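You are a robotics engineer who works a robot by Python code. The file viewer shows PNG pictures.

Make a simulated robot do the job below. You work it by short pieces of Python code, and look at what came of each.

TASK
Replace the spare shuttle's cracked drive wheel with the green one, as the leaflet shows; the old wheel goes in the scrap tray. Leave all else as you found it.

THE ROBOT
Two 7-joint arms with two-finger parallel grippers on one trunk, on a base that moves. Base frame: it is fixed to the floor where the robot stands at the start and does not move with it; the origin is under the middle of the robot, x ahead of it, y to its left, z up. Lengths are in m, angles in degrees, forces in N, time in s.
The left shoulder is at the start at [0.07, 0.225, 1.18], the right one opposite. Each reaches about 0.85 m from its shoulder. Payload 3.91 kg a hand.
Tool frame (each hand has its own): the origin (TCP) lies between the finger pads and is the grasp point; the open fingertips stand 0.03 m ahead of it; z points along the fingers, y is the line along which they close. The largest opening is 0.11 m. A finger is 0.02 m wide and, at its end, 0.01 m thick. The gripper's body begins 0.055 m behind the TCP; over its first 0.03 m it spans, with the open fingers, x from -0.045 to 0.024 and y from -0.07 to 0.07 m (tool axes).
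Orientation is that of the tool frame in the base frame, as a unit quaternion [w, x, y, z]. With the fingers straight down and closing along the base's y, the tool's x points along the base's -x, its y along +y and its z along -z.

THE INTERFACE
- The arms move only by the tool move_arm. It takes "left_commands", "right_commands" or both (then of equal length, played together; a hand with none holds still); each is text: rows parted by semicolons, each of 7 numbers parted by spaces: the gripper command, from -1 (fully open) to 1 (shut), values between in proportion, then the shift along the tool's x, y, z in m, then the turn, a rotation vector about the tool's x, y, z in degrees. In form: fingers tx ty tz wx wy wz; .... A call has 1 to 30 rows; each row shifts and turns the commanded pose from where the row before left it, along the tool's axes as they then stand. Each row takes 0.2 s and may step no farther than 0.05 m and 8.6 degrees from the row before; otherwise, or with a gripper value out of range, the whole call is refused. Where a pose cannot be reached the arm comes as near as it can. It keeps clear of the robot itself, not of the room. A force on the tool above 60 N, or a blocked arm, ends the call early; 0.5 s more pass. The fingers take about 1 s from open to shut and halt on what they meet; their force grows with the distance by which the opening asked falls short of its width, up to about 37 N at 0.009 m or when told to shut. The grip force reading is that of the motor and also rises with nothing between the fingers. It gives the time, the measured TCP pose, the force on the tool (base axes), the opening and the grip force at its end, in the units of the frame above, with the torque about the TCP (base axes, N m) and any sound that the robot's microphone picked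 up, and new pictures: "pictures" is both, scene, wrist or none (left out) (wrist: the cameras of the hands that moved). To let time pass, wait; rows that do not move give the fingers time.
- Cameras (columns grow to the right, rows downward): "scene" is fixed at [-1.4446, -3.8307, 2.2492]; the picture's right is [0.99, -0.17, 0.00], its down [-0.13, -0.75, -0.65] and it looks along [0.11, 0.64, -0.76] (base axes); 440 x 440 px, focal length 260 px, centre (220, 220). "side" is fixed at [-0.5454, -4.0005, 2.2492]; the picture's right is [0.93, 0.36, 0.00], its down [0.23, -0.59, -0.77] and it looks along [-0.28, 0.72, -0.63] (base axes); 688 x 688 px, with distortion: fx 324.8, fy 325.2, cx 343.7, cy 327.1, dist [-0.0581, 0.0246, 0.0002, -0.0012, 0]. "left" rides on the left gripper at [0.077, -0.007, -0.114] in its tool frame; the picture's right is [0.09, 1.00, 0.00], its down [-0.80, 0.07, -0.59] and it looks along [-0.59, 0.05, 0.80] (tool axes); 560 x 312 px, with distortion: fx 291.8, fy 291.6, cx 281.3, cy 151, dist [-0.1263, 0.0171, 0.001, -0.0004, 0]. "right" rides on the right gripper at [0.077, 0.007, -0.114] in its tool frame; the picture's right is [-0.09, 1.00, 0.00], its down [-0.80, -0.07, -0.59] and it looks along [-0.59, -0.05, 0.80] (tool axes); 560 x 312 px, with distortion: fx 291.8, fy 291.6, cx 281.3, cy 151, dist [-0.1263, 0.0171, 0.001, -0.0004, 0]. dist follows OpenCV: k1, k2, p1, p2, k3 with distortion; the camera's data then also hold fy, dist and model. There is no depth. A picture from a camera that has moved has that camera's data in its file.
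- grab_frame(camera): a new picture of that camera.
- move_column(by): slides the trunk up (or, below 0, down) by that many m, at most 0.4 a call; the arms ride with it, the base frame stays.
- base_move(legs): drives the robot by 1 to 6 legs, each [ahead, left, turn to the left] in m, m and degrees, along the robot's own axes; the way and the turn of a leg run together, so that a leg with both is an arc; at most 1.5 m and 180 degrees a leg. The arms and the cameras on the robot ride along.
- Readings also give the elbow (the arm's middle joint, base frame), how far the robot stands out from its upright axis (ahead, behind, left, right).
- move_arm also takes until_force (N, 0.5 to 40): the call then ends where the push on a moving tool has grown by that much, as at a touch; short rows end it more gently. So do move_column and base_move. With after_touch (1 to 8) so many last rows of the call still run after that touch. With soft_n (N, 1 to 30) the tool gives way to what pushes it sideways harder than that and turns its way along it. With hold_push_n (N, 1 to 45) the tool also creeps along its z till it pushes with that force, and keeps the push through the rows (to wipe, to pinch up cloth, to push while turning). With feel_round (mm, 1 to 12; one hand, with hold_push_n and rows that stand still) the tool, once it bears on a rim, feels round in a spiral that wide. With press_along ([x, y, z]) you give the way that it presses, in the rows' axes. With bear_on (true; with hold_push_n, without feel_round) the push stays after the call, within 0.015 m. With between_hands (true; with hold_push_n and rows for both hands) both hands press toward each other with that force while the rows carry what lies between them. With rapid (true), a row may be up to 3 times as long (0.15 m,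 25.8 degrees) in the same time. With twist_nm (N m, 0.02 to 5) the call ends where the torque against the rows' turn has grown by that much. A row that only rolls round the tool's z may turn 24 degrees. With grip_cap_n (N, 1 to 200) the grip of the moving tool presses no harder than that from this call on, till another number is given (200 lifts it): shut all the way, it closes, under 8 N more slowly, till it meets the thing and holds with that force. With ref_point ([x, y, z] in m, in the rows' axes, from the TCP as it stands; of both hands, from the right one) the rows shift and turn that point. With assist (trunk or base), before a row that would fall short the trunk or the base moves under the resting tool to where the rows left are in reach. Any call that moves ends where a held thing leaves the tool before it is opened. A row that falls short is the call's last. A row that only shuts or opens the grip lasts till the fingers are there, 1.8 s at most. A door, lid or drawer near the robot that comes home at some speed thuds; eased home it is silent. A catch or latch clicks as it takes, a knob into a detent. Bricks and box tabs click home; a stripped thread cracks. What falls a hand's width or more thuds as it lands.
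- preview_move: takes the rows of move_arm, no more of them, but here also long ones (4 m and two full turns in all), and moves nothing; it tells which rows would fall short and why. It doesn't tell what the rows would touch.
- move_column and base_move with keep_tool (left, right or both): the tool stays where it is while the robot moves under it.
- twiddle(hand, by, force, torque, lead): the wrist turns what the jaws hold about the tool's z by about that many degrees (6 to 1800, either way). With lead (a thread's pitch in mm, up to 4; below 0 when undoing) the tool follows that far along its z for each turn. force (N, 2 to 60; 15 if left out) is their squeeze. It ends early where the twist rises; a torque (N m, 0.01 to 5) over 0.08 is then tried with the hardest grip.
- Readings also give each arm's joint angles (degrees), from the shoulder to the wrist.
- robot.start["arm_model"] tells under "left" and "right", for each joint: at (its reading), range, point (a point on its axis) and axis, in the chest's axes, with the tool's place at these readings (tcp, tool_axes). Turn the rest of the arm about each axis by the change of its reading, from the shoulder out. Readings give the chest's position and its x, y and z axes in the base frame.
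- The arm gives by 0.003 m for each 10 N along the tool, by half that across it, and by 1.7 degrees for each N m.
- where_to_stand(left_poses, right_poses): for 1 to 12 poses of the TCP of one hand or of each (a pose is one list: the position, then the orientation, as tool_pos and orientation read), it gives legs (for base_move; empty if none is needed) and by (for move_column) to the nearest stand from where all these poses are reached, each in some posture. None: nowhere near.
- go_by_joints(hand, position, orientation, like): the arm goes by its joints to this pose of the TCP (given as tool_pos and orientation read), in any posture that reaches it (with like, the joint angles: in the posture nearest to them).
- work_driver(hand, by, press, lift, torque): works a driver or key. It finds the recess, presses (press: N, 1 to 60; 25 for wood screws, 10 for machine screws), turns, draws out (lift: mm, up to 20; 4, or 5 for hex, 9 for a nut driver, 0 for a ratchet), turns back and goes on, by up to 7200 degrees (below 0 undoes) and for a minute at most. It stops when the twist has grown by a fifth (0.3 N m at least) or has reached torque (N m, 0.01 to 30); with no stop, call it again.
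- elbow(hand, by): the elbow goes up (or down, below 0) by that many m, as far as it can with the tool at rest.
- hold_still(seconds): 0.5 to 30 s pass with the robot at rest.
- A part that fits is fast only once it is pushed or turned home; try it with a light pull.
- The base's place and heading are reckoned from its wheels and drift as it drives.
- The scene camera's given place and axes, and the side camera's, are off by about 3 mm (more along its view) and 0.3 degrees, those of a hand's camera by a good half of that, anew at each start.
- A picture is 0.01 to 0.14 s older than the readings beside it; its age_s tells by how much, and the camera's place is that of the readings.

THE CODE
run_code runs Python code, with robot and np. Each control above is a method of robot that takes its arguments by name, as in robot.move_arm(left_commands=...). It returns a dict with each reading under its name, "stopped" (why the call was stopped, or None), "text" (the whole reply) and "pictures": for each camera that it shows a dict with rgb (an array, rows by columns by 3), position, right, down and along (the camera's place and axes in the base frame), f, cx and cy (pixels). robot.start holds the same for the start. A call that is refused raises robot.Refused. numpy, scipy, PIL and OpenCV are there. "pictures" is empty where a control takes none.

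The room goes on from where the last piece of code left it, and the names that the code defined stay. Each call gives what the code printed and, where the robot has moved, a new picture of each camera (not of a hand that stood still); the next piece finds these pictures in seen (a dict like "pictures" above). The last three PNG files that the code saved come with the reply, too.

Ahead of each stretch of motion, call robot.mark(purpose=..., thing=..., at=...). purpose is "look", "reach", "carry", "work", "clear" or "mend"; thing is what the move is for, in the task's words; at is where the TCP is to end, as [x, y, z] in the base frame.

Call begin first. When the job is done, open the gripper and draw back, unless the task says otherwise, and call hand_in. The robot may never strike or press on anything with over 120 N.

Request:
begin()

```text
The code runs in /workdir/runs/start0.
time_s: 0.0
left_tool_pos: [0.5497, 0.1394, 1.0567]
left_orientation: [0.0, -0.001, 1.0, 0.001]
left_ft_force: [-0.6, -0.8, 0.2]
left_moment: [0.0, 0.0, -0.02]
left_gripper_width: 0.1098
left_grasp_force: 0.1
left_joint angles: [123.0, 21.9, -116.0, 79.6, -83.7, 31.9, 142.4]
left_elbow: [0.3144, 0.3205, 1.3289]
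right_tool_pos: [0.3808, -0.2285, 1.1192]
right_orientation: [0.0, 0.001, 1.0, 0.0]
right_ft_force: [0.9, -0.7, -0.7]
right_moment: [0.0, -0.02, 0.01]
right_gripper_width: 0.1097
right_grasp_force: 0.2
right_joint angles: [-12.1, 139.3, 38.3, 123.2, -71.3, 48.1, 154.3]
right_elbow: [0.1342, -0.4106, 1.4081]
trunk travel left (down, up): [-0.675, 0.265]
robot x, y, heading: [0.0019, 0.0019, -0.0]
stands out: [0.602, 0.265, 0.399, 0.49]
chest position: [0.0047, -0.0006, 1.18]
chest axes: [[1.0, 0.0, -0.0039], [0.0, 1.0, 0.0005], [0.0039, -0.0005, 1.0]]
at 0 s; pictures: scene, right, left, side
```

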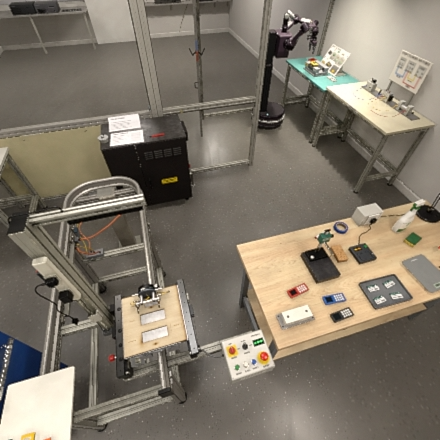

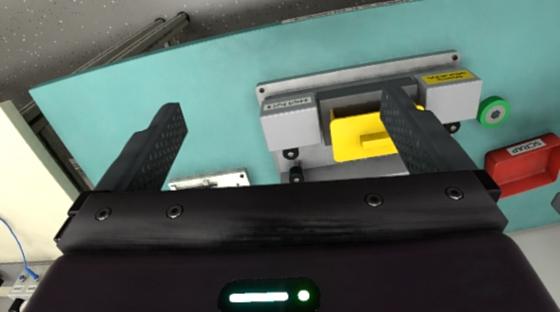

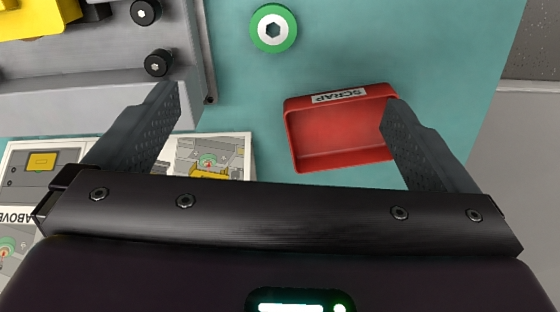

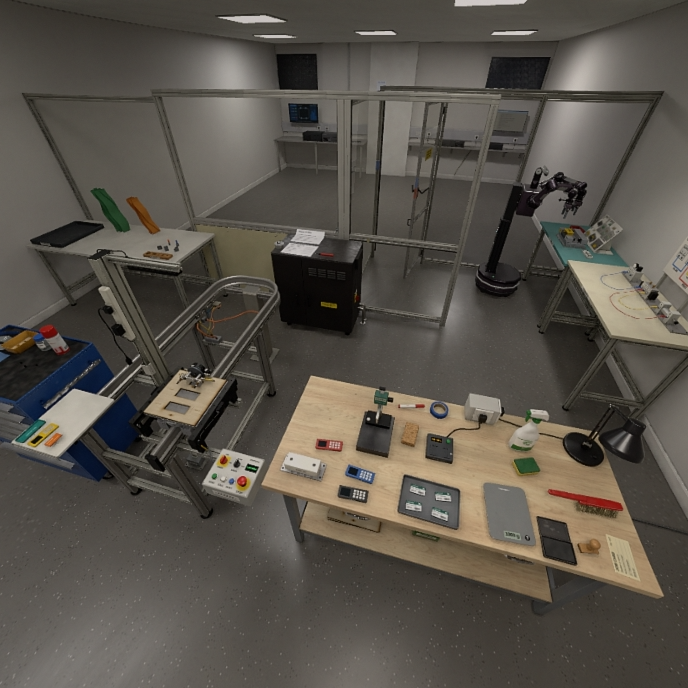

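```python
from PIL import Image
import cv2, json
print(robot.start.keys())
P=robot.start['pictures']
for k,v in P.items():
    print(k,{a:(b if a!='rgb' else b.shape) for a,b in v.items()})
def sv(img,name,s=1,box=None):
    im=Image.fromarray(img)
    if box: im=im.crop(box)
    im=im.resize((int(im.width*s),int(im.height*s)),Image.LANCZOS)
    im.save(name)
sv(P['left']['rgb'][::-1,::-1].copy(),'l.png',2.5)
sv(P['right']['rgb'][::-1,::-1].copy(),'r.png',2.5)
sv(P['side']['rgb'],'s.png',7,(520,160,660,300))
print(robot.start['arm_model'])
```

```text
dict_keys(['stopped', 'text', 'time_s', 'left_tool_pos', 'left_orientation', 'left_ft_force', 'left_moment', 'left_gripper_width', 'left_grasp_force', 'left_joint angles', 'left_elbow', 'right_tool_pos', 'right_orientation', 'right_ft_force', 'right_moment', 'right_gripper_width', 'right_grasp_force', 'right_joint angles', 'right_elbow', 'trunk travel left (down, up)', 'robot x, y, heading', 'stands out', 'chest position', 'chest axes', 'pictures', 'arm_model'])
scene {'position': array([-1.4446, -3.8307,  2.2492]), 'right': array([ 0.9859, -0.1675,  0.    ]), 'down': array([-0.1276, -0.7506, -0.6483]), 'along': array([ 0.1086,  0.6392, -0.7614]), 'f': 260.3, 'cx': 220.0, 'cy': 220.0, 'age_s': 0.036, 'rgb': (440, 440, 3)}
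right {'position': array([ 0.3027, -0.2213,  1.2336]), 'right': array([ 8.93e-02,  9.96e-01, -3.00e-04]), 'down': array([ 0.8019, -0.0718,  0.5932]), 'along': array([ 0.5908, -0.0532, -0.8051]), 'f': 291.8, 'cx': 281.3, 'cy': 151.0, 'fy': 291.6, 'dist': array([-0.1263,  0.0171,  0.001 , -0.0004,  0.    ]), 'model': 'radial', 'age_s': 0.037, 'rgb': (312, 560, 3)}
left {'position': array([0.473 , 0.1332, 1.1708]), 'right': array([-8.730e-02,  9.962e-01, -9.000e-04]), 'down': array([0.8014, 0.0708, 0.594 ]), 'along': array([ 0.5917,  0.0511, -0.8045]), 'f': 291.8, 'cx': 281.3, 'cy': 151.0, 'fy': 291.6, 'dist': array([-0.1263,  0.0171,  0.001 , -0.0004,  0.    ]), 'model': 'radial', 'age_s': 0.028, 'rgb': (312, 560, 3)}
side {'position': array([-0.5454, -4.0005,  2.2492]), 'right': array([0.9325, 0.3611, 0.    ]), 'down': array([ 0.2283, -0.5895, -0.7749]), 'along': array([-0.2798,  0.7226, -0.6321]), 'f': 324.8, 'cx': 343.7, 'cy': 327.1, 'fy': 325.2, 'dist': array([-0.0581,  0.0246,  0.0002, -0.0012,  0.    ]), 'model': 'radial', 'age_s': 0.051, 'rgb': (688, 688, 3)}
{'left': {'at': [122.96, 21.89, -116.0, 79.56, -83.71, 31.87, 142.44], 'range': [[-66.0, 170.0], [-23.0, 147.0], [-147.0, 147.0], [2.0, 144.0], [-84.0, 84.0], [-115.0, 115.0], [-172.0, 172.0]], 'point': [[0.0654, 0.1556, 0.0004], [0.0654, 0.2256, 0.0003], [0.1353, 0.2592, 0.046], [0.3088, 0.3209, 0.149], [0.5081, 0.1167, 0.1345], [0.54, 0.1408, 0.071], [0.5404, 0.1408, 0.016]], 'axis': [[0.0, -1.0, 0.0005], [-0.5473, 0.0004, 0.8369], [-0.7766, -0.3731, -0.5077], [0.3552, 0.4063, -0.8419], [-0.6695, -0.518, -0.5324], [-0.6096, 0.7927, -0.0047], [-0.0071, 0.0005, 1.0]], 'slides': [False, False, False, False, False, False, False], 'tcp': [0.5413, 0.1407, -0.1189], 'tool_axes': [[-1.0, 0.0001, -0.0071], [0.0001, 1.0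, -0.0005], [0.0071, -0.0005, -1.0]]}, 'right': {'at': [-12.13, 139.26, 38.31, 123.16, -71.34, 48.11, 154.29], 'range': [[-66.0, 170.0], [-23.0, 147.0], [-147.0, 147.0], [2.0, 144.0], [-84.0, 84.0], [-115.0, 115.0], [-172.0, 172.0]], 'point': [[0.0654, -0.1544, 0.0005], [0.0654, -0.2244, 0.0006], [0.0795, -0.2831, 0.0673], [0.1293, -0.4107, 0.2278], [0.32, -0.2027, 0.1829], [0.3706, -0.2269, 0.1332], [0.371, -0.227, 0.0782]], 'axis': [[0.0, -1.0, 0.0005], [-0.9785, 0.0001, 0.2063], [0.1563, -0.6522, 0.7417], [-0.501, 0.5948, 0.6286], [0.5964, -0.2891, 0.7488], [0.4338, 0.901, 0.0023], [0.007, -0.0008, -1.0]], 'slides': [False, False, False, False, False, False, False], 'tcp': [0.372, -0.2271, -0.0568], 'tool_axes': [[-1.0, 0.0, -0.007], [0.0, 1.0, -0.0008], [0.007, -0.0008, -1.0]]}}
at 0 s; pictures: l.png, r.png, s.png
```

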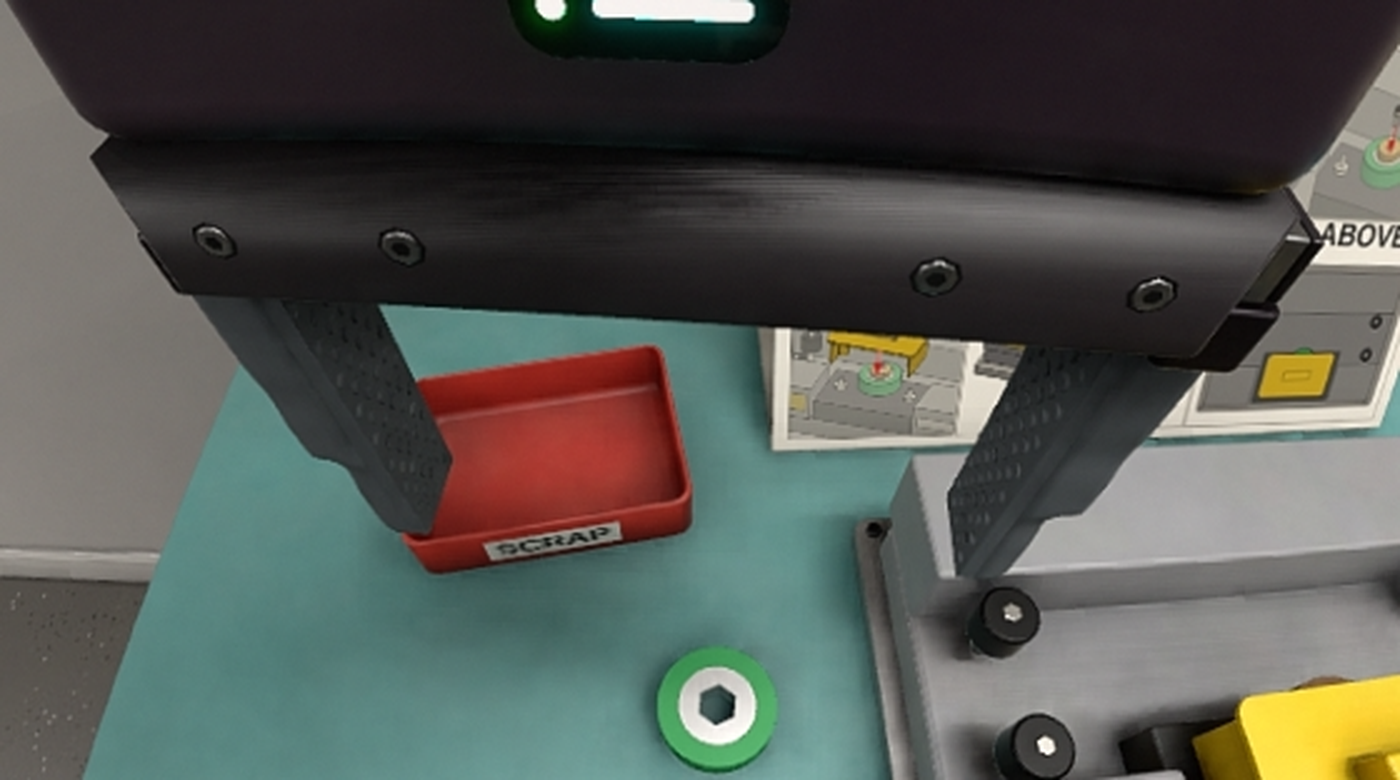

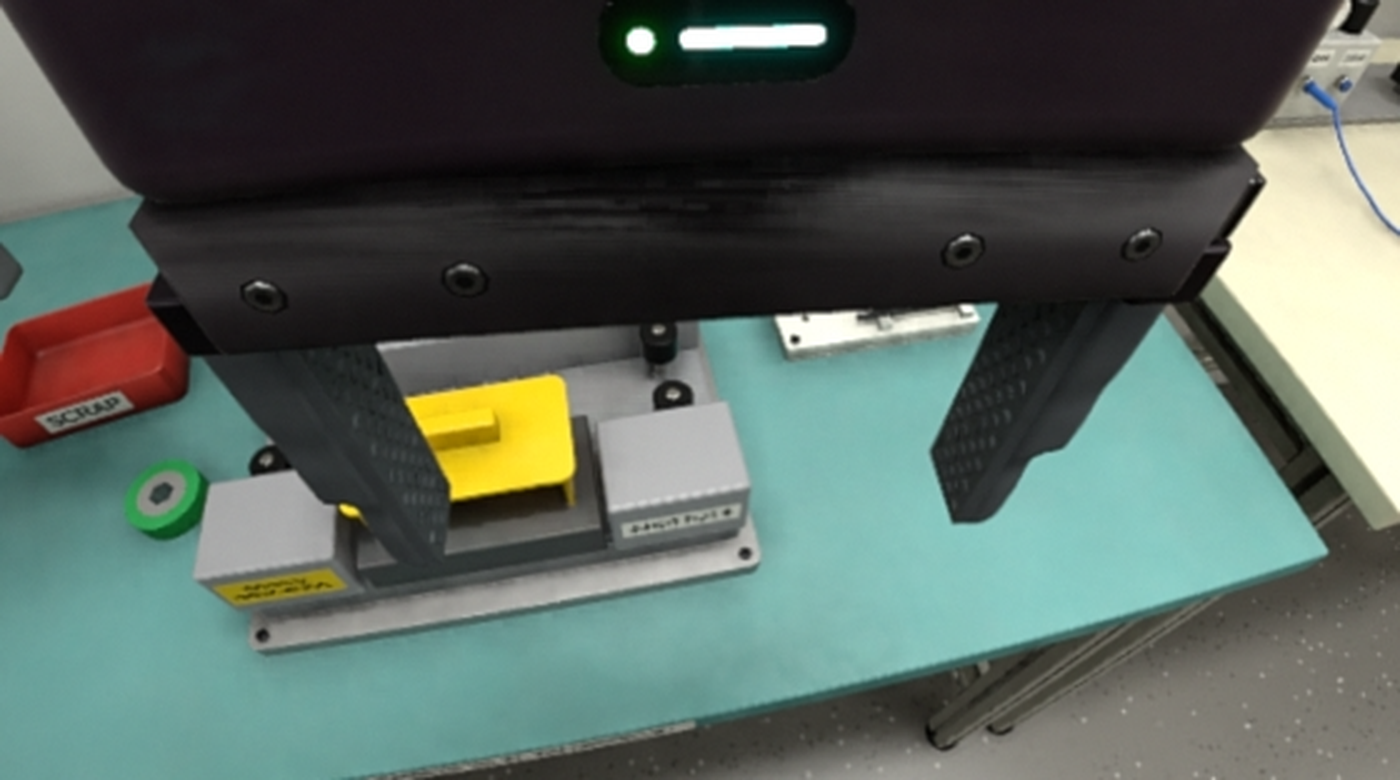

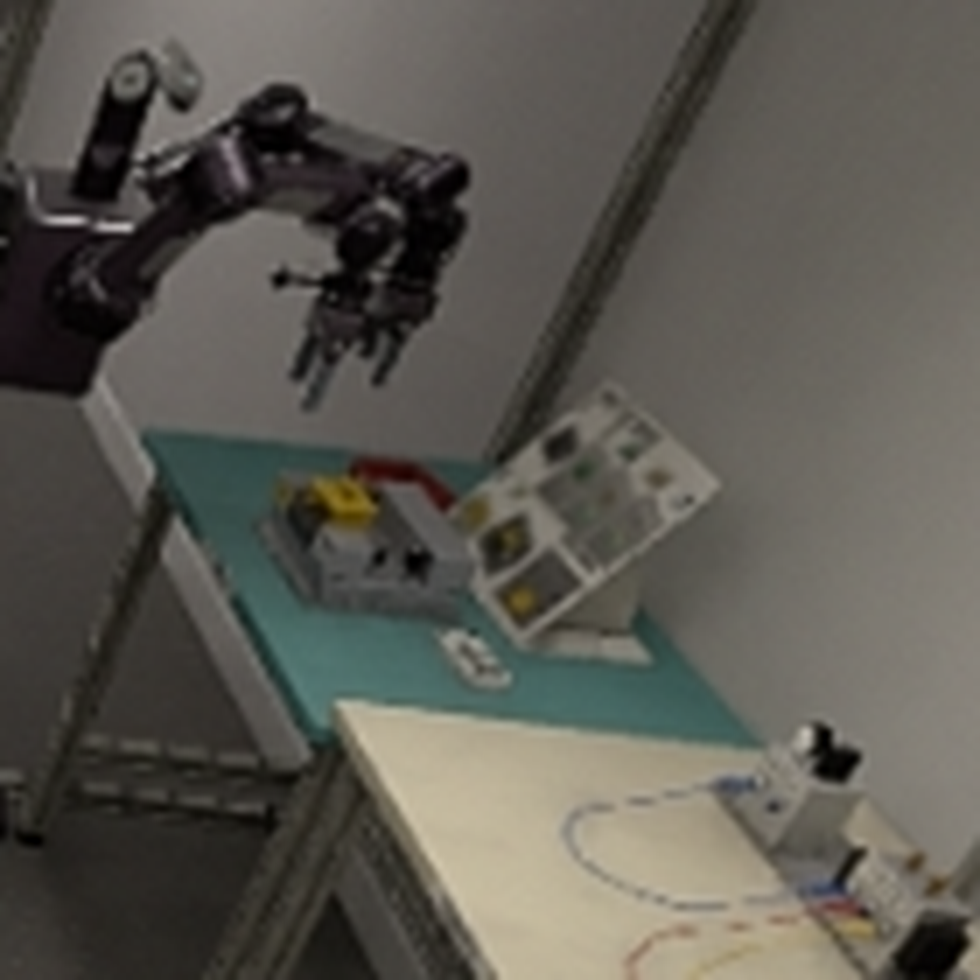

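```python
from scipy.spatial.transform import Rotation as Rot
def Kd(c):
    K=np.array([[c['f'],0,c['cx']],[0,c.get('fy',c['f']),c['cy']],[0,0,1]],float)
    return K,np.array(c.get('dist',np.zeros(5)),float)
def ray(c,u,v):
    K,d=Kd(c)
    p=cv2.undistortPointsIter(np.array([[[u,v]]],float),K,d,None,None,(cv2.TERM_CRITERIA_COUNT|cv2.TERM_CRITERIA_EPS,100,1e-9))[0,0]
    r=p[0]*np.array(c['right'])+p[1]*np.array(c['down'])+np.array(c['along'])
    return np.array(c['position'],float),r/np.linalg.norm(r)
def proj(c,X):
    X=np.atleast_2d(np.array(X,float))-np.array(c['position'])
    Y=np.stack([X@np.array(c['right']),X@np.array(c['down']),X@np.array(c['along'])],1)
    K,d=Kd(c)
    return cv2.projectPoints(Y,np.zeros(3),np.zeros(3),K,d)[0][:,0]
def onz(c,u,v,z):
    o,r=ray(c,u,v); return o+r*(z-o[2])/r[2]
def tri(*obs):
    A=np.zeros((3,3));b=np.zeros(3)
    rs=[ray(*o) for o in obs]
    for o,r in rs:
        M=np.eye(3)-np.outer(r,r);A+=M;b+=M@o
    X=np.linalg.solve(A,b)
    return X,[round(float(np.linalg.norm(np.cross(X-o,r))),4) for o,r in rs]
def fl(u,v,s=2.5):  # pixel in flipped, scaled picture -> raw pixel
    return (559-((u+0.5)/s-0.5),311-((v+0.5)/s-0.5))
np.set_printoptions(precision=4,suppress=True)
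L0,R0=P['left'],P['right']
print('wheel',tri((L0,*fl(717,705)),(R0,*fl(161,495))))
print('scrap label',tri((L0,*fl(553,543)),(R0,*fl(84,413))))
print('roller',tri((L0,*fl(1046,746)),(R0,*fl(268,458))))
for n,(u,v) in dict(plFL=(262,636),plFR=(745,554),tablecorner=(1326,550),rack=(795,340),rack2=(978,320)).items():
    print(n,[onz(R0,*fl(u,v),z) for z in (0.85,0.87)])
for n,(u,v) in dict(leafBL=(773,448),leafBR=(1385,427),plBL=(873,528)).items():
    print(n,[onz(L0,*fl(u,v),z) for z in (0.85,0.87)])
S0=P['side']
for n,(u,v) in dict(leafTL=(608,383),leafTR=(722,485),leafBR=(525,645),tc=(310,745)).items():
    print(n,ray(S0,520+u/7,160+v/7))
```

```text
wheel (array([0.5588, 0.1293, 0.8163]), [0.0016, 0.0016])
scrap label (array([0.6342, 0.2215, 0.819 ]), [0.0022, 0.0022])
roller (array([0.5338, 0.0061, 0.8897]), [0.0019, 0.0019])
plFL [array([0.4436, 0.0075, 0.85  ]), array([ 0.4363, -0.0045,  0.87  ])]
plFR [array([ 0.4737, -0.2653,  0.85  ]), array([ 0.4648, -0.263 ,  0.87  ])]
tablecorner [array([ 0.4327, -0.6296,  0.85  ]), array([ 0.426 , -0.6083,  0.87  ])]
rack [array([ 0.6305, -0.3209,  0.85  ]), array([ 0.6134, -0.3157,  0.87  ])]
rack2 [array([ 0.6385, -0.4581,  0.85  ]), array([ 0.621 , -0.4458,  0.87  ])]
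leafBL [array([0.6819, 0.1103, 0.85  ]), array([0.6689, 0.1117, 0.87  ])]
leafBR [array([ 0.7253, -0.2639,  0.85  ]), array([ 0.7096, -0.2392,  0.87  ])]
plBL [array([0.6394, 0.0601, 0.85  ]), array([0.629 , 0.0646, 0.87  ])]
leafTL (array([-0.5454, -4.0005,  2.2492]), array([ 0.3111,  0.9135, -0.2622]))
leafTR (array([-0.5454, -4.0005,  2.2492]), array([ 0.3496,  0.8929, -0.2838]))
leafBR (array([-0.5454, -4.0005,  2.2492]), array([ 0.3156,  0.8844, -0.3439]))
tc (array([-0.5454, -4.0005,  2.2492]), array([ 0.2649,  0.8811, -0.3919]))
at 0 s; pictures: none, as the robot has not moved
```

```python
from scipy.spatial.transform import Slerp
from scipy.interpolate import PchipInterpolator
ST=dict(robot.start)
GR={'left':-1.0,'right':-1.0}
def q2R(q): return Rot.from_quat([q[1],q[2],q[3],q[0]])
def R2q(R):
    q=R.as_quat(); return [float(q[3]),float(q[0]),float(q[1]),float(q[2])]
def pose(h): return np.array(ST[h+'_tool_pos'],float),q2R(ST[h+'_orientation'])
DOWN=Rot.from_matrix(np.diag([-1.,1,-1]))
def ori(yaw=0,pitch=0,roll=0):
    # pitch>0: fingers lean ahead; yaw about base z
    return Rot.from_euler('z',yaw,degrees=True)*Rot.from_euler('y',-pitch,degrees=True)*Rot.from_euler('x',roll,degrees=True)*DOWN
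def gw(w): return float(np.clip(1-2*w/0.11,-1,1))
def upd(r,show=True):
    global LAST
    LAST=r
    for k,v in r.items():
        if k!='pictures': ST[k]=v
    if show:
        print('t',r.get('time_s'),'stopped:',r.get('stopped'))
        for h in ('left','right'):
            if h+'_tool_pos' in r:
                print(' ',h,r[h+'_tool_pos'],r[h+'_orientation'],'F',r[h+'_ft_force'],'M',r[h+'_moment'],'w',r[h+'_gripper_width'],'g',r[h+'_grasp_force'],'j',r[h+'_joint angles'])
        ex=[l for l in r['text'].split('\n') if not l.startswith(('left_','right_','time_s','trunk','robot x','stands','chest'))]
        print(' ',ex)
    return r
def path(h,wps,v=0.035,w=6.5,n=None,start=None,ease=True):
    """wps: list of (pos,Rot,grip or None). returns list of (p,R,g) samples"""
    p0,R0_=start if start else pose(h)
    ps=[p0];Rs=[R0_];gs=[GR[h]]
    for p,R,g in wps:
        ps.append(np.array(p,float));Rs.append(R if R is not None else Rs[-1]);gs.append(gs[-1] if g is None else g)
    c=[0]
    for i in range(1,len(ps)):
        c.append(c[-1]+max(np.linalg.norm(ps[i]-ps[i-1])/v,np.degrees((Rs[i-1].inv()*Rs[i]).magnitude())/w,0.3))
    c=np.array(c)
    if n is None: n=max(2,int(np.ceil(c[-1]*(1.25 if ease else 1))))
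    t=np.arange(1,n+1)/n
    s=(0.55*t+0.45*(3*t*t-2*t**3)) if ease else t
    s=np.clip(s*c[-1],0,c[-1])
    f=PchipInterpolator(c,np.array(ps)) if len(ps)>2 else (lambda x: np.array([ps[0]+(ps[1]-ps[0])*a/c[-1] for a in x]))
    sl=Slerp(c,Rot.concatenate(Rs))
    return (p0,R0_),list(zip(f(s),sl(s),np.interp(s,c,gs)))
def torows(st,samples):
    p,R=st;rows=[]
    for p1,R1,g in samples:
        d=R.inv().apply(p1-p);w=(R.inv()*R1).as_rotvec(degrees=True)
        rows.append('%.4f %.5f %.5f %.5f %.3f %.3f %.3f'%(g,*d,*w));p,R=p1,R1
    return rows
def go(h,wps,v=0.035,w=6.5,n=None,hold=0,start=None,ease=True,pre=False,show=True,**kw):
    st,sm=path(h,wps,v,w,n,start,ease)
    rows=torows(st,sm)+['%.4f 0 0 0 0 0 0'%sm[-1][2]]*hold
    if pre:
        r=robot.preview_move(**{h+'_commands':';'.join(rows)});print(len(rows),r['text']);return r
    kw.setdefault('pictures','wrist')
    r=robot.move_arm(**{h+'_commands':';'.join(rows)},**kw)
    GR[h]=float(sm[-1][2])
    return upd(r,show)
def cam(h):
    r=robot.grab_frame(camera=h)
    return r['pictures'][h] if 'pictures' in r else r
def svf(c,name,s=2.5,box=None):
    sv(c['rgb'][::-1,::-1].copy(),name,s,box)
tgt=[((0.575,-0.11,1.125),ori(5,32),None)]
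go('right',tgt,pre=True)
robot.mark(purpose='look',thing='leaflet',at=[0.575,-0.11,1.125])
r=go('right',tgt)
R1=cam('right'); svf(R1,'r.png',3)
```

```text
9 every row is in reach
t 2.5 stopped: None
  left [0.5494, 0.1406, 1.0575] [0.0, -0.001, 1.0, 0.001] F [0.4, -0.3, -1.0] M [-0.03, 0.02, 0.06] w 0.1098 g 0.0 j [123.2, 22.0, -115.9, 79.8, -83.9, 31.9, 142.5]
  right [0.5756, -0.11, 1.1265] [0.276, -0.044, 0.96, 0.014] F [-0.4, -0.6, -0.4] M [-0.02, 0.02, 0.02] w 0.1097 g 0.1 j [-63.1, 146.5, 88.6, 97.9, -83.8, -3.7, 149.7]
  ["right joints allow a turn about the tool's z of: [0.0, 0.0]"]
at 2 s; pictures: scene, right, side, r.png
```

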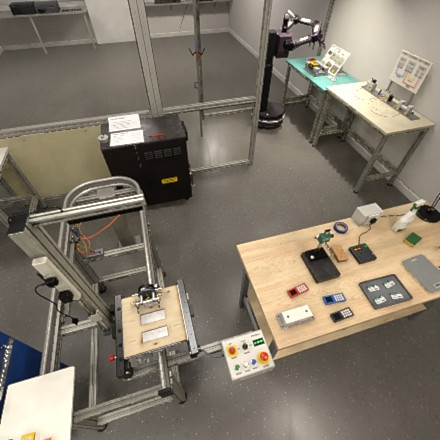

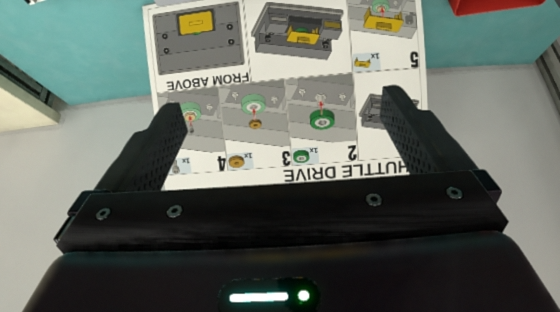

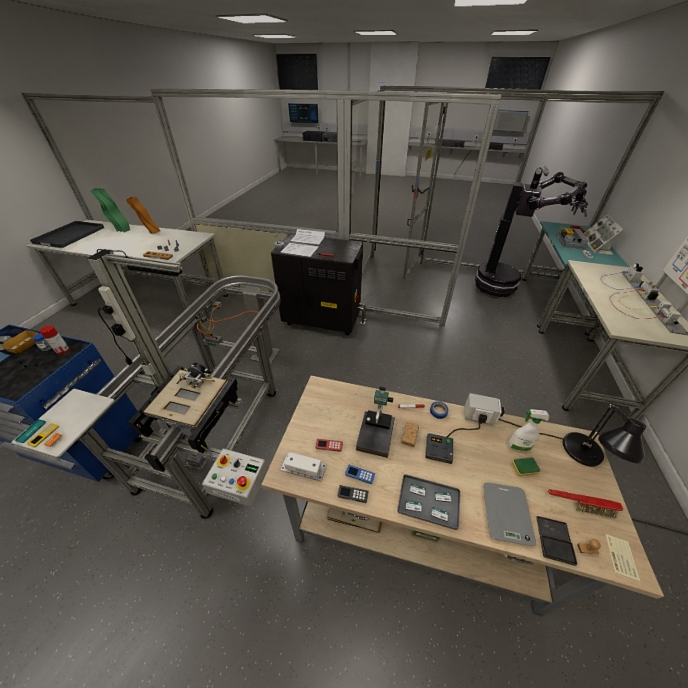

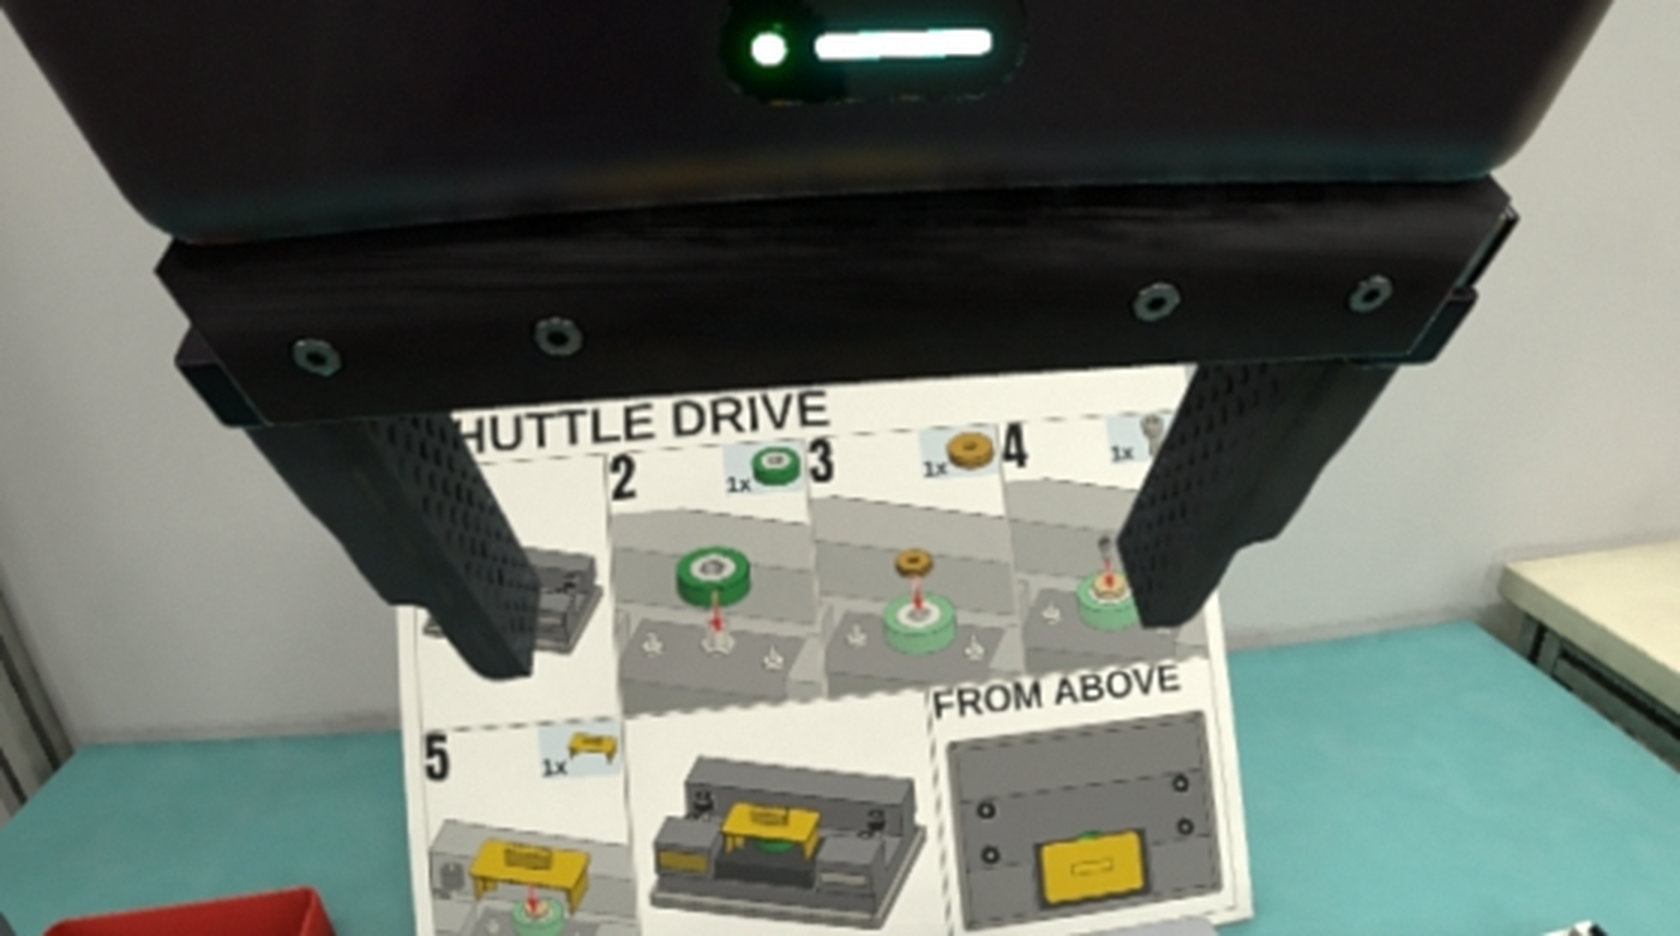

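```python
def stack(h,n=6):
    cs=[cam(h) for i in range(n)]
    c=dict(cs[0]); c['rgb']=np.mean([x['rgb'].astype(float) for x in cs],0).round().astype(np.uint8); return c
R1=stack('right')
svf(R1,'a.png',8,(195,125,415,245))
svf(R1,'b.png',7,(130,215,425,312))
L1=stack('left')
svf(L1,'c.png',5,(250,110,560,312))
```

```text
at 2 s; pictures: a.png, c.png
```

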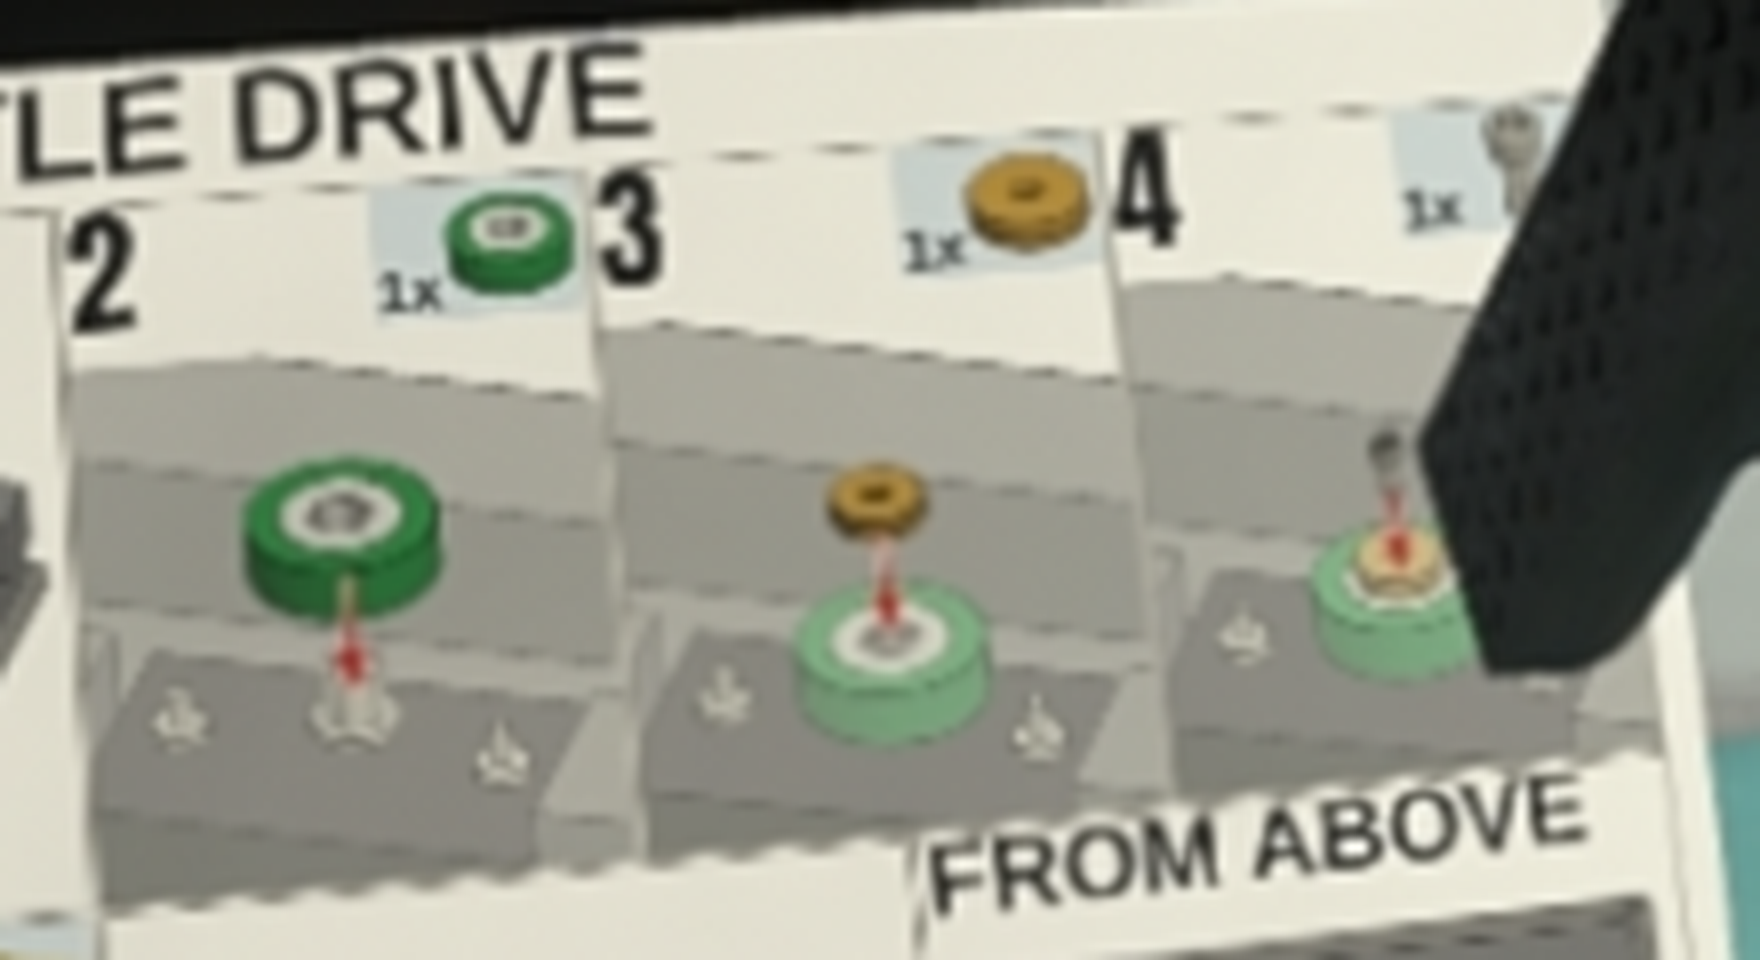

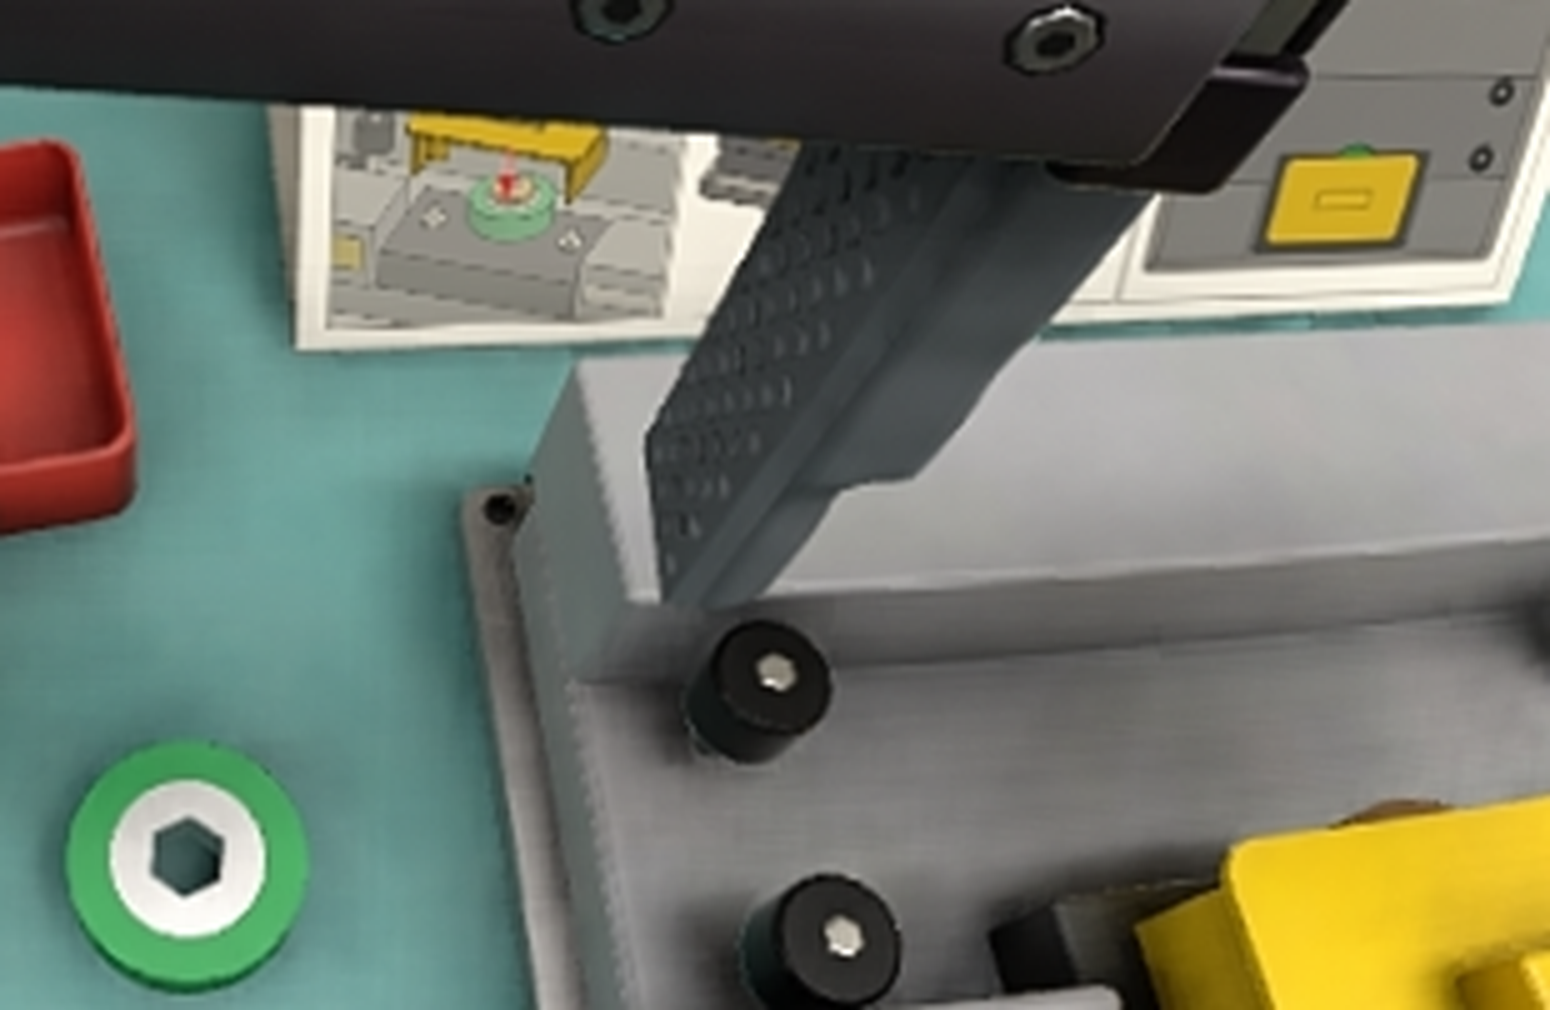

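```python
tgt=[((0.62,-0.40,1.02),ori(3,0),None)]
go('right',tgt,pre=True)
robot.mark(purpose='reach',thing='tool in the rack',at=[0.62,-0.40,1.02])
r=go('right',tgt)
R2=stack('right'); svf(R2,'r.png',3)
```

```text
12 right hand would fall short: row 11, 12 (row 11: joint 2, 5 at its end (1 is at the shoulder); short by 0.007 m and 1.0 degrees; another posture of the arm reaches the last pose; with assist the robot looks for a place from which the rows are in reach)
t 5.8 stopped: None
  left [0.5493, 0.1396, 1.0573] [-0.001, -0.001, 1.0, 0.002] F [-0.3, 0.1, -0.8] M [0.01, -0.03, 0.01] w 0.1098 g 0.0 j [123.2, 22.0, -115.9, 79.8, -83.9, 31.9, 142.5]
  right [0.6115, -0.3803, 1.03] [0.025, -0.027, 0.999, -0.001] F [-0.2, 0.6, 0.0] M [-0.01, -0.02, 0.05] w 0.1097 g 0.0 j [-60.8, 145.3, 50.5, 56.0, -82.6, 30.7, 102.7]
  ['right hand out of reach, approached as far as the arm can: row 11 (row 11: joint 2, 5 at its end (1 is at the shoulder); short by 0.007 m and 1.0 degrees)', "right joints allow a turn about the tool's z of: [70.0, -270.0]"]
at 6 s; pictures: scene, right, side, r.png
```

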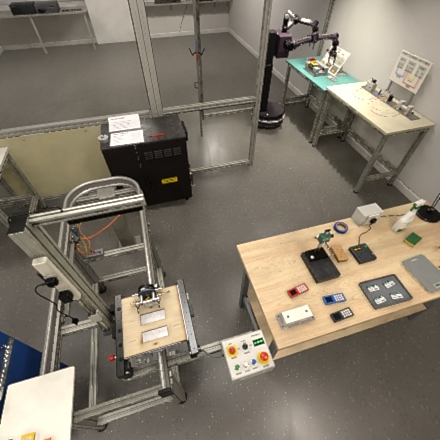

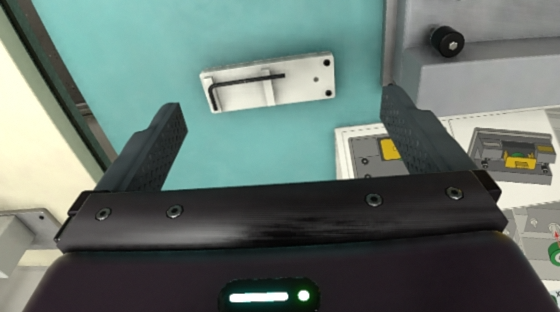

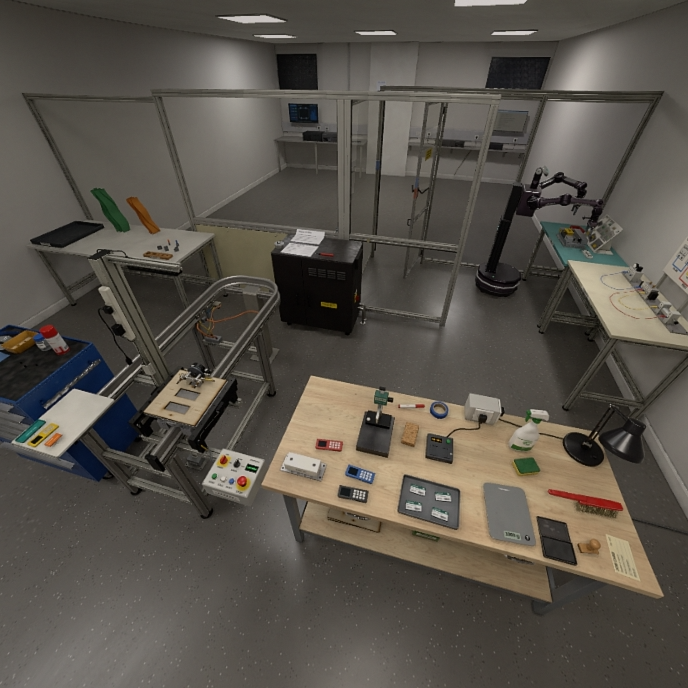

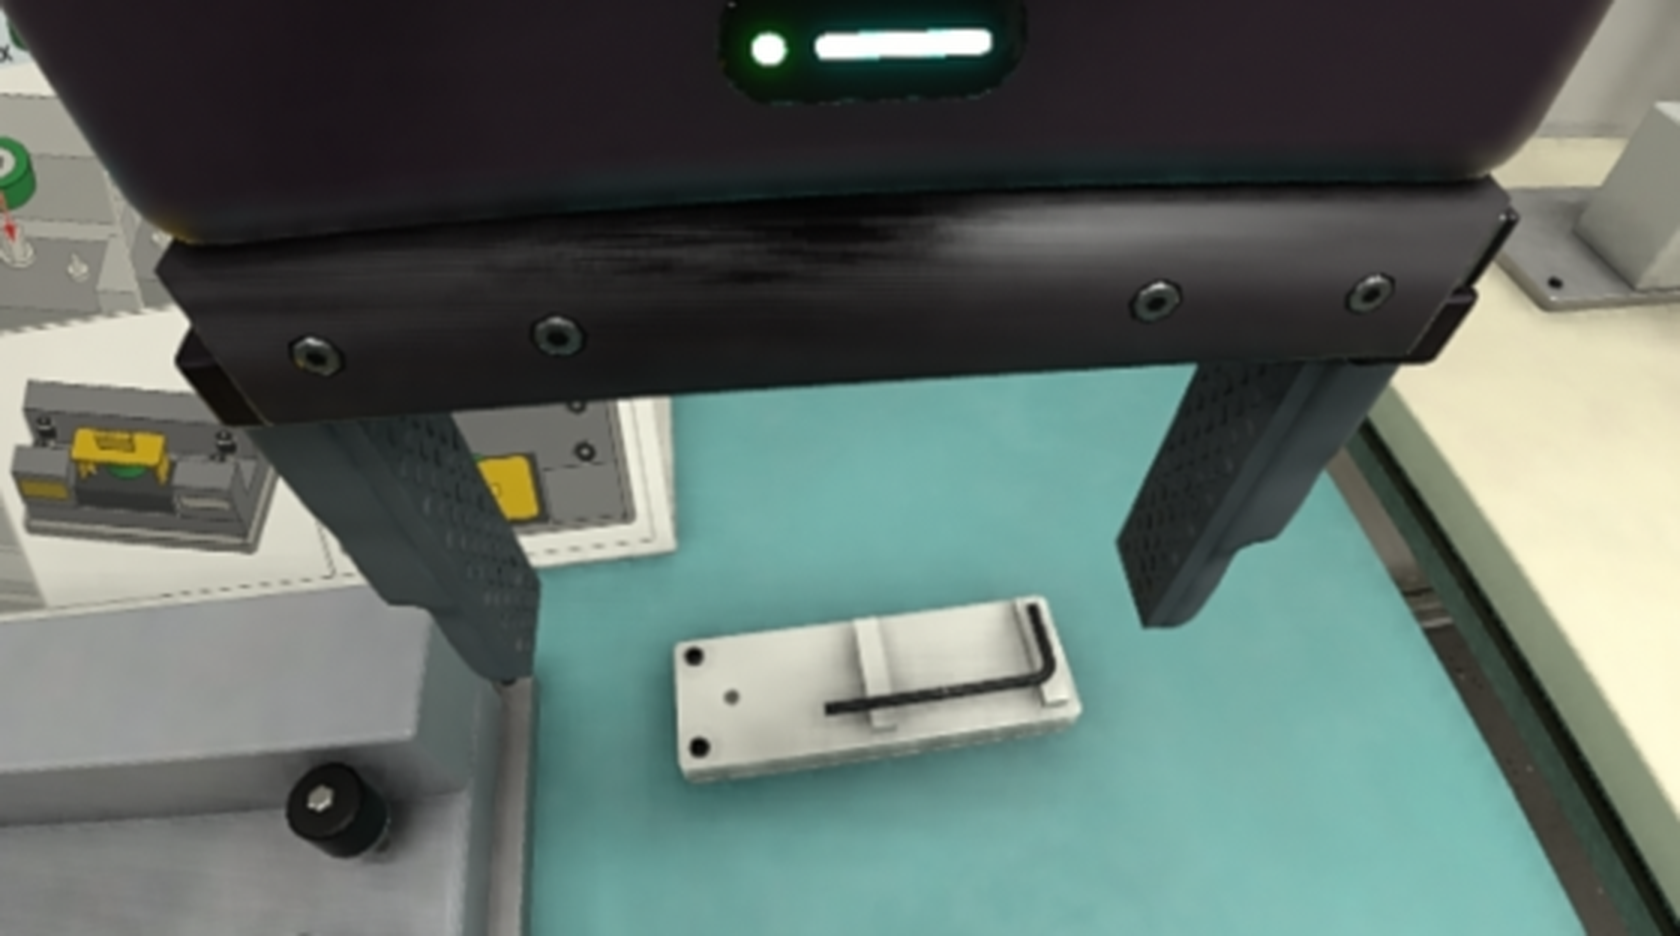

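```python
from scipy.optimize import least_squares
AM=robot.start['arm_model']
def fk(h,q,chest=None,full=False):
    m=AM[h];Rm=np.eye(3);t=np.zeros(3);pts=[]
    for i in range(7):
        a=np.array(m['axis'][i]);a=a/np.linalg.norm(a);p=np.array(m['point'][i])
        pts.append(Rm@p+t)
        Ri=Rot.from_rotvec(a*np.radians(q[i]-m['at'][i])).as_matrix()
        t=Rm@(p-Ri@p)+t;Rm=Rm@Ri
    c=np.array(ST['chest position']) if chest is None else np.array(chest)
    A=np.array(ST['chest axes']).T
    p=c+A@(Rm@np.array(m['tcp'])+t);Rt=A@Rm@np.array(m['tool_axes']).T
    if full: return p,Rot.from_matrix(Rt),[c+A@x for x in pts]
    return p,Rot.from_matrix(Rt)
for h in('left','right'):
    p,R=fk(h,ST[h+'_joint angles']);print(p,R2q(R),ST[h+'_tool_pos'])
print(ST['chest position'],ST['trunk travel left (down, up)'])
def ik(h,p,R,q0,chest=None,wm=0.02):
    rg=np.array(AM[h]['range']);mid=rg.mean(1);half=(rg[:,1]-rg[:,0])/2
    def f(q):
        a,b=fk(h,q,chest)
        return np.r_[(a-p)*100,(R.inv()*b).as_rotvec()*30,wm*((q-mid)/half)**3*5]
    s=least_squares(f,np.clip(q0,rg[:,0]+.1,rg[:,1]-.1),bounds=(rg[:,0],rg[:,1]),x_scale=30,max_nfev=60)
    a,b=fk(h,s.x,chest)
    return s.x.round(0),round(float(np.linalg.norm(a-p)),4),round(float(np.degrees((R.inv()*b).magnitude())),1)
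for dz in (0,0.1,0.2,0.25):
    ch=[0.0047,0,1.18+dz];print('dz',dz)
    for h,p in (('left',(0.51,-0.12,0.90)),('left',(0.51,-0.12,1.02)),('left',(0.56,0.13,0.83)),('left',(0.68,0.22,0.85)),('right',(0.68,-0.41,0.83)),('right',(0.51,-0.12,0.98))):
        print('  ',h,p,ik(h,np.array(p),ori(6),ST[h+'_joint angles'],ch))
print('rack FL bolt',tri((R0,*fl(795,340)),(R2,*fl(699,747,3))))
print('roller',tri((R0,*fl(659,331)),(R2,*fl(320,797,3))))
svf(R2,'a.png',9,(215,185,375,275))
```

```text
[0.5443 0.1404 1.0594] [0.0016058643019942179, 5.0998913148193225e-05, 0.9999985040869563, 0.000640642492980278] [0.5493, 0.1396, 1.0573]
[ 0.6058 -0.3775  1.0323] [0.026550668014447443, -0.02753672993346014, 0.9992676468090509, -0.0009800883940850609] [0.6115, -0.3803, 1.03]
[0.0046, -0.0006, 1.179] [-0.675, 0.265]
dz 0
   left (0.51, -0.12, 0.9) (array([  99.,  -18., -112.,   51.,  -76.,   22.,  166.]), 0.0, 0.0)
   left (0.51, -0.12, 1.02) (array([ 119.,  -19., -118.,   55.,  -74.,   44.,  170.]), 0.0, 0.0)
   left (0.56, 0.13, 0.83) (array([  93.,   20., -113.,   71.,  -70.,    9.,  148.]), 0.0, 0.0)
   left (0.68, 0.22, 0.85) (array([  89.,   -0., -147.,   20.,  -61.,   51.,  131.]), 0.0018, 0.3)
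   right (0.68, -0.41, 0.83) (array([-66., 147.,  19.,  66., -32.,  35., 128.]), 0.0721, 8.6)
   right (0.51, -0.12, 0.98) (array([-66., 147.,  70.,  98., -77.,  18., 148.]), 0.0188, 3.1)
dz 0.1
   left (0.51, -0.12, 0.9) (array([  80.,  -21., -102.,   35.,  -77.,    2.,  153.]), 0.0, 0.0)
   left (0.51, -0.12, 1.02) (array([ 103.,  -18., -113.,   53.,  -75.,   26.,  167.]), 0.0, 0.0)
   left (0.56, 0.13, 0.83) (array([  74.,   17., -101.,   56.,  -69.,   -4.,  136.]), 0.0, 0.0)
   left (0.68, 0.22, 0.85) (array([  78.,   -0., -147.,   15.,  -49.,   46.,  137.]), 0.013, 2.0)
   right (0.68, -0.41, 0.83) (array([-66., 147.,  11.,  75., -19.,  26., 136.]), 0.1275, 10.5)
   right (0.51, -0.12, 0.98) (array([-66., 147.,  53., 103., -58.,  14., 152.]), 0.0364, 5.3)
dz 0.2
   left (0.51, -0.12, 0.9) (array([ 46., -21., -37.,  28., -46., -70.,  90.]), 0.0, 0.0)
   left (0.51, -0.12, 1.02) (array([  84.,  -20., -106.,   40.,  -77.,    7.,  157.]), 0.0, 0.0)
   left (0.56, 0.13, 0.83) (array([ 58.,   6., -84.,  27., -62., -16., 112.]), 0.0, 0.0)
   left (0.68, 0.22, 0.85) (array([  67.,   -0., -147.,   11.,  -38.,   40.,  143.]), 0.038, 5.0)
   right (0.68, -0.41, 0.83) (array([-66., 147.,   6.,  81., -13.,  19., 139.]), 0.1996, 11.8)
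   right (0.51, -0.12, 0.98) (array([-66., 147.,  39., 106., -41.,   8., 153.]), 0.0779, 8.6)
dz 0.25
   left (0.51, -0.12, 0.9) (array([ 42., -23., -35.,  23., -21., -67.,  66.]), 0.0035, 0.4)
   left (0.51, -0.12, 1.02) (array([ 62., -21., -54.,  24., -77., -51., 126.]), 0.0, 0.0)
   left (0.56, 0.13, 0.83) (array([  58.,   -8., -147.,   13.,  -39.,   33.,  150.]), 0.0002, 0.0)
   left (0.68, 0.22, 0.85) (array([  63.,   -0., -147.,   10.,  -33.,   37.,  145.]), 0.0562, 6.7)
   right (0.68, -0.41, 0.83) (array([-66., 147.,   4.,  84., -11.,  16., 139.]), 0.2395, 12.2)
   right (0.51, -0.12, 0.98) (array([-66., 147.,  33., 107., -33.,   6., 152.]), 0.1076, 10.1)
rack FL bolt (array([ 0.6619, -0.3293,  0.8146]), [0.0013, 0.0013])
roller (array([ 0.615 , -0.2253,  0.8881]), [0.0018, 0.0018])
at 6 s; pictures: a.png
```

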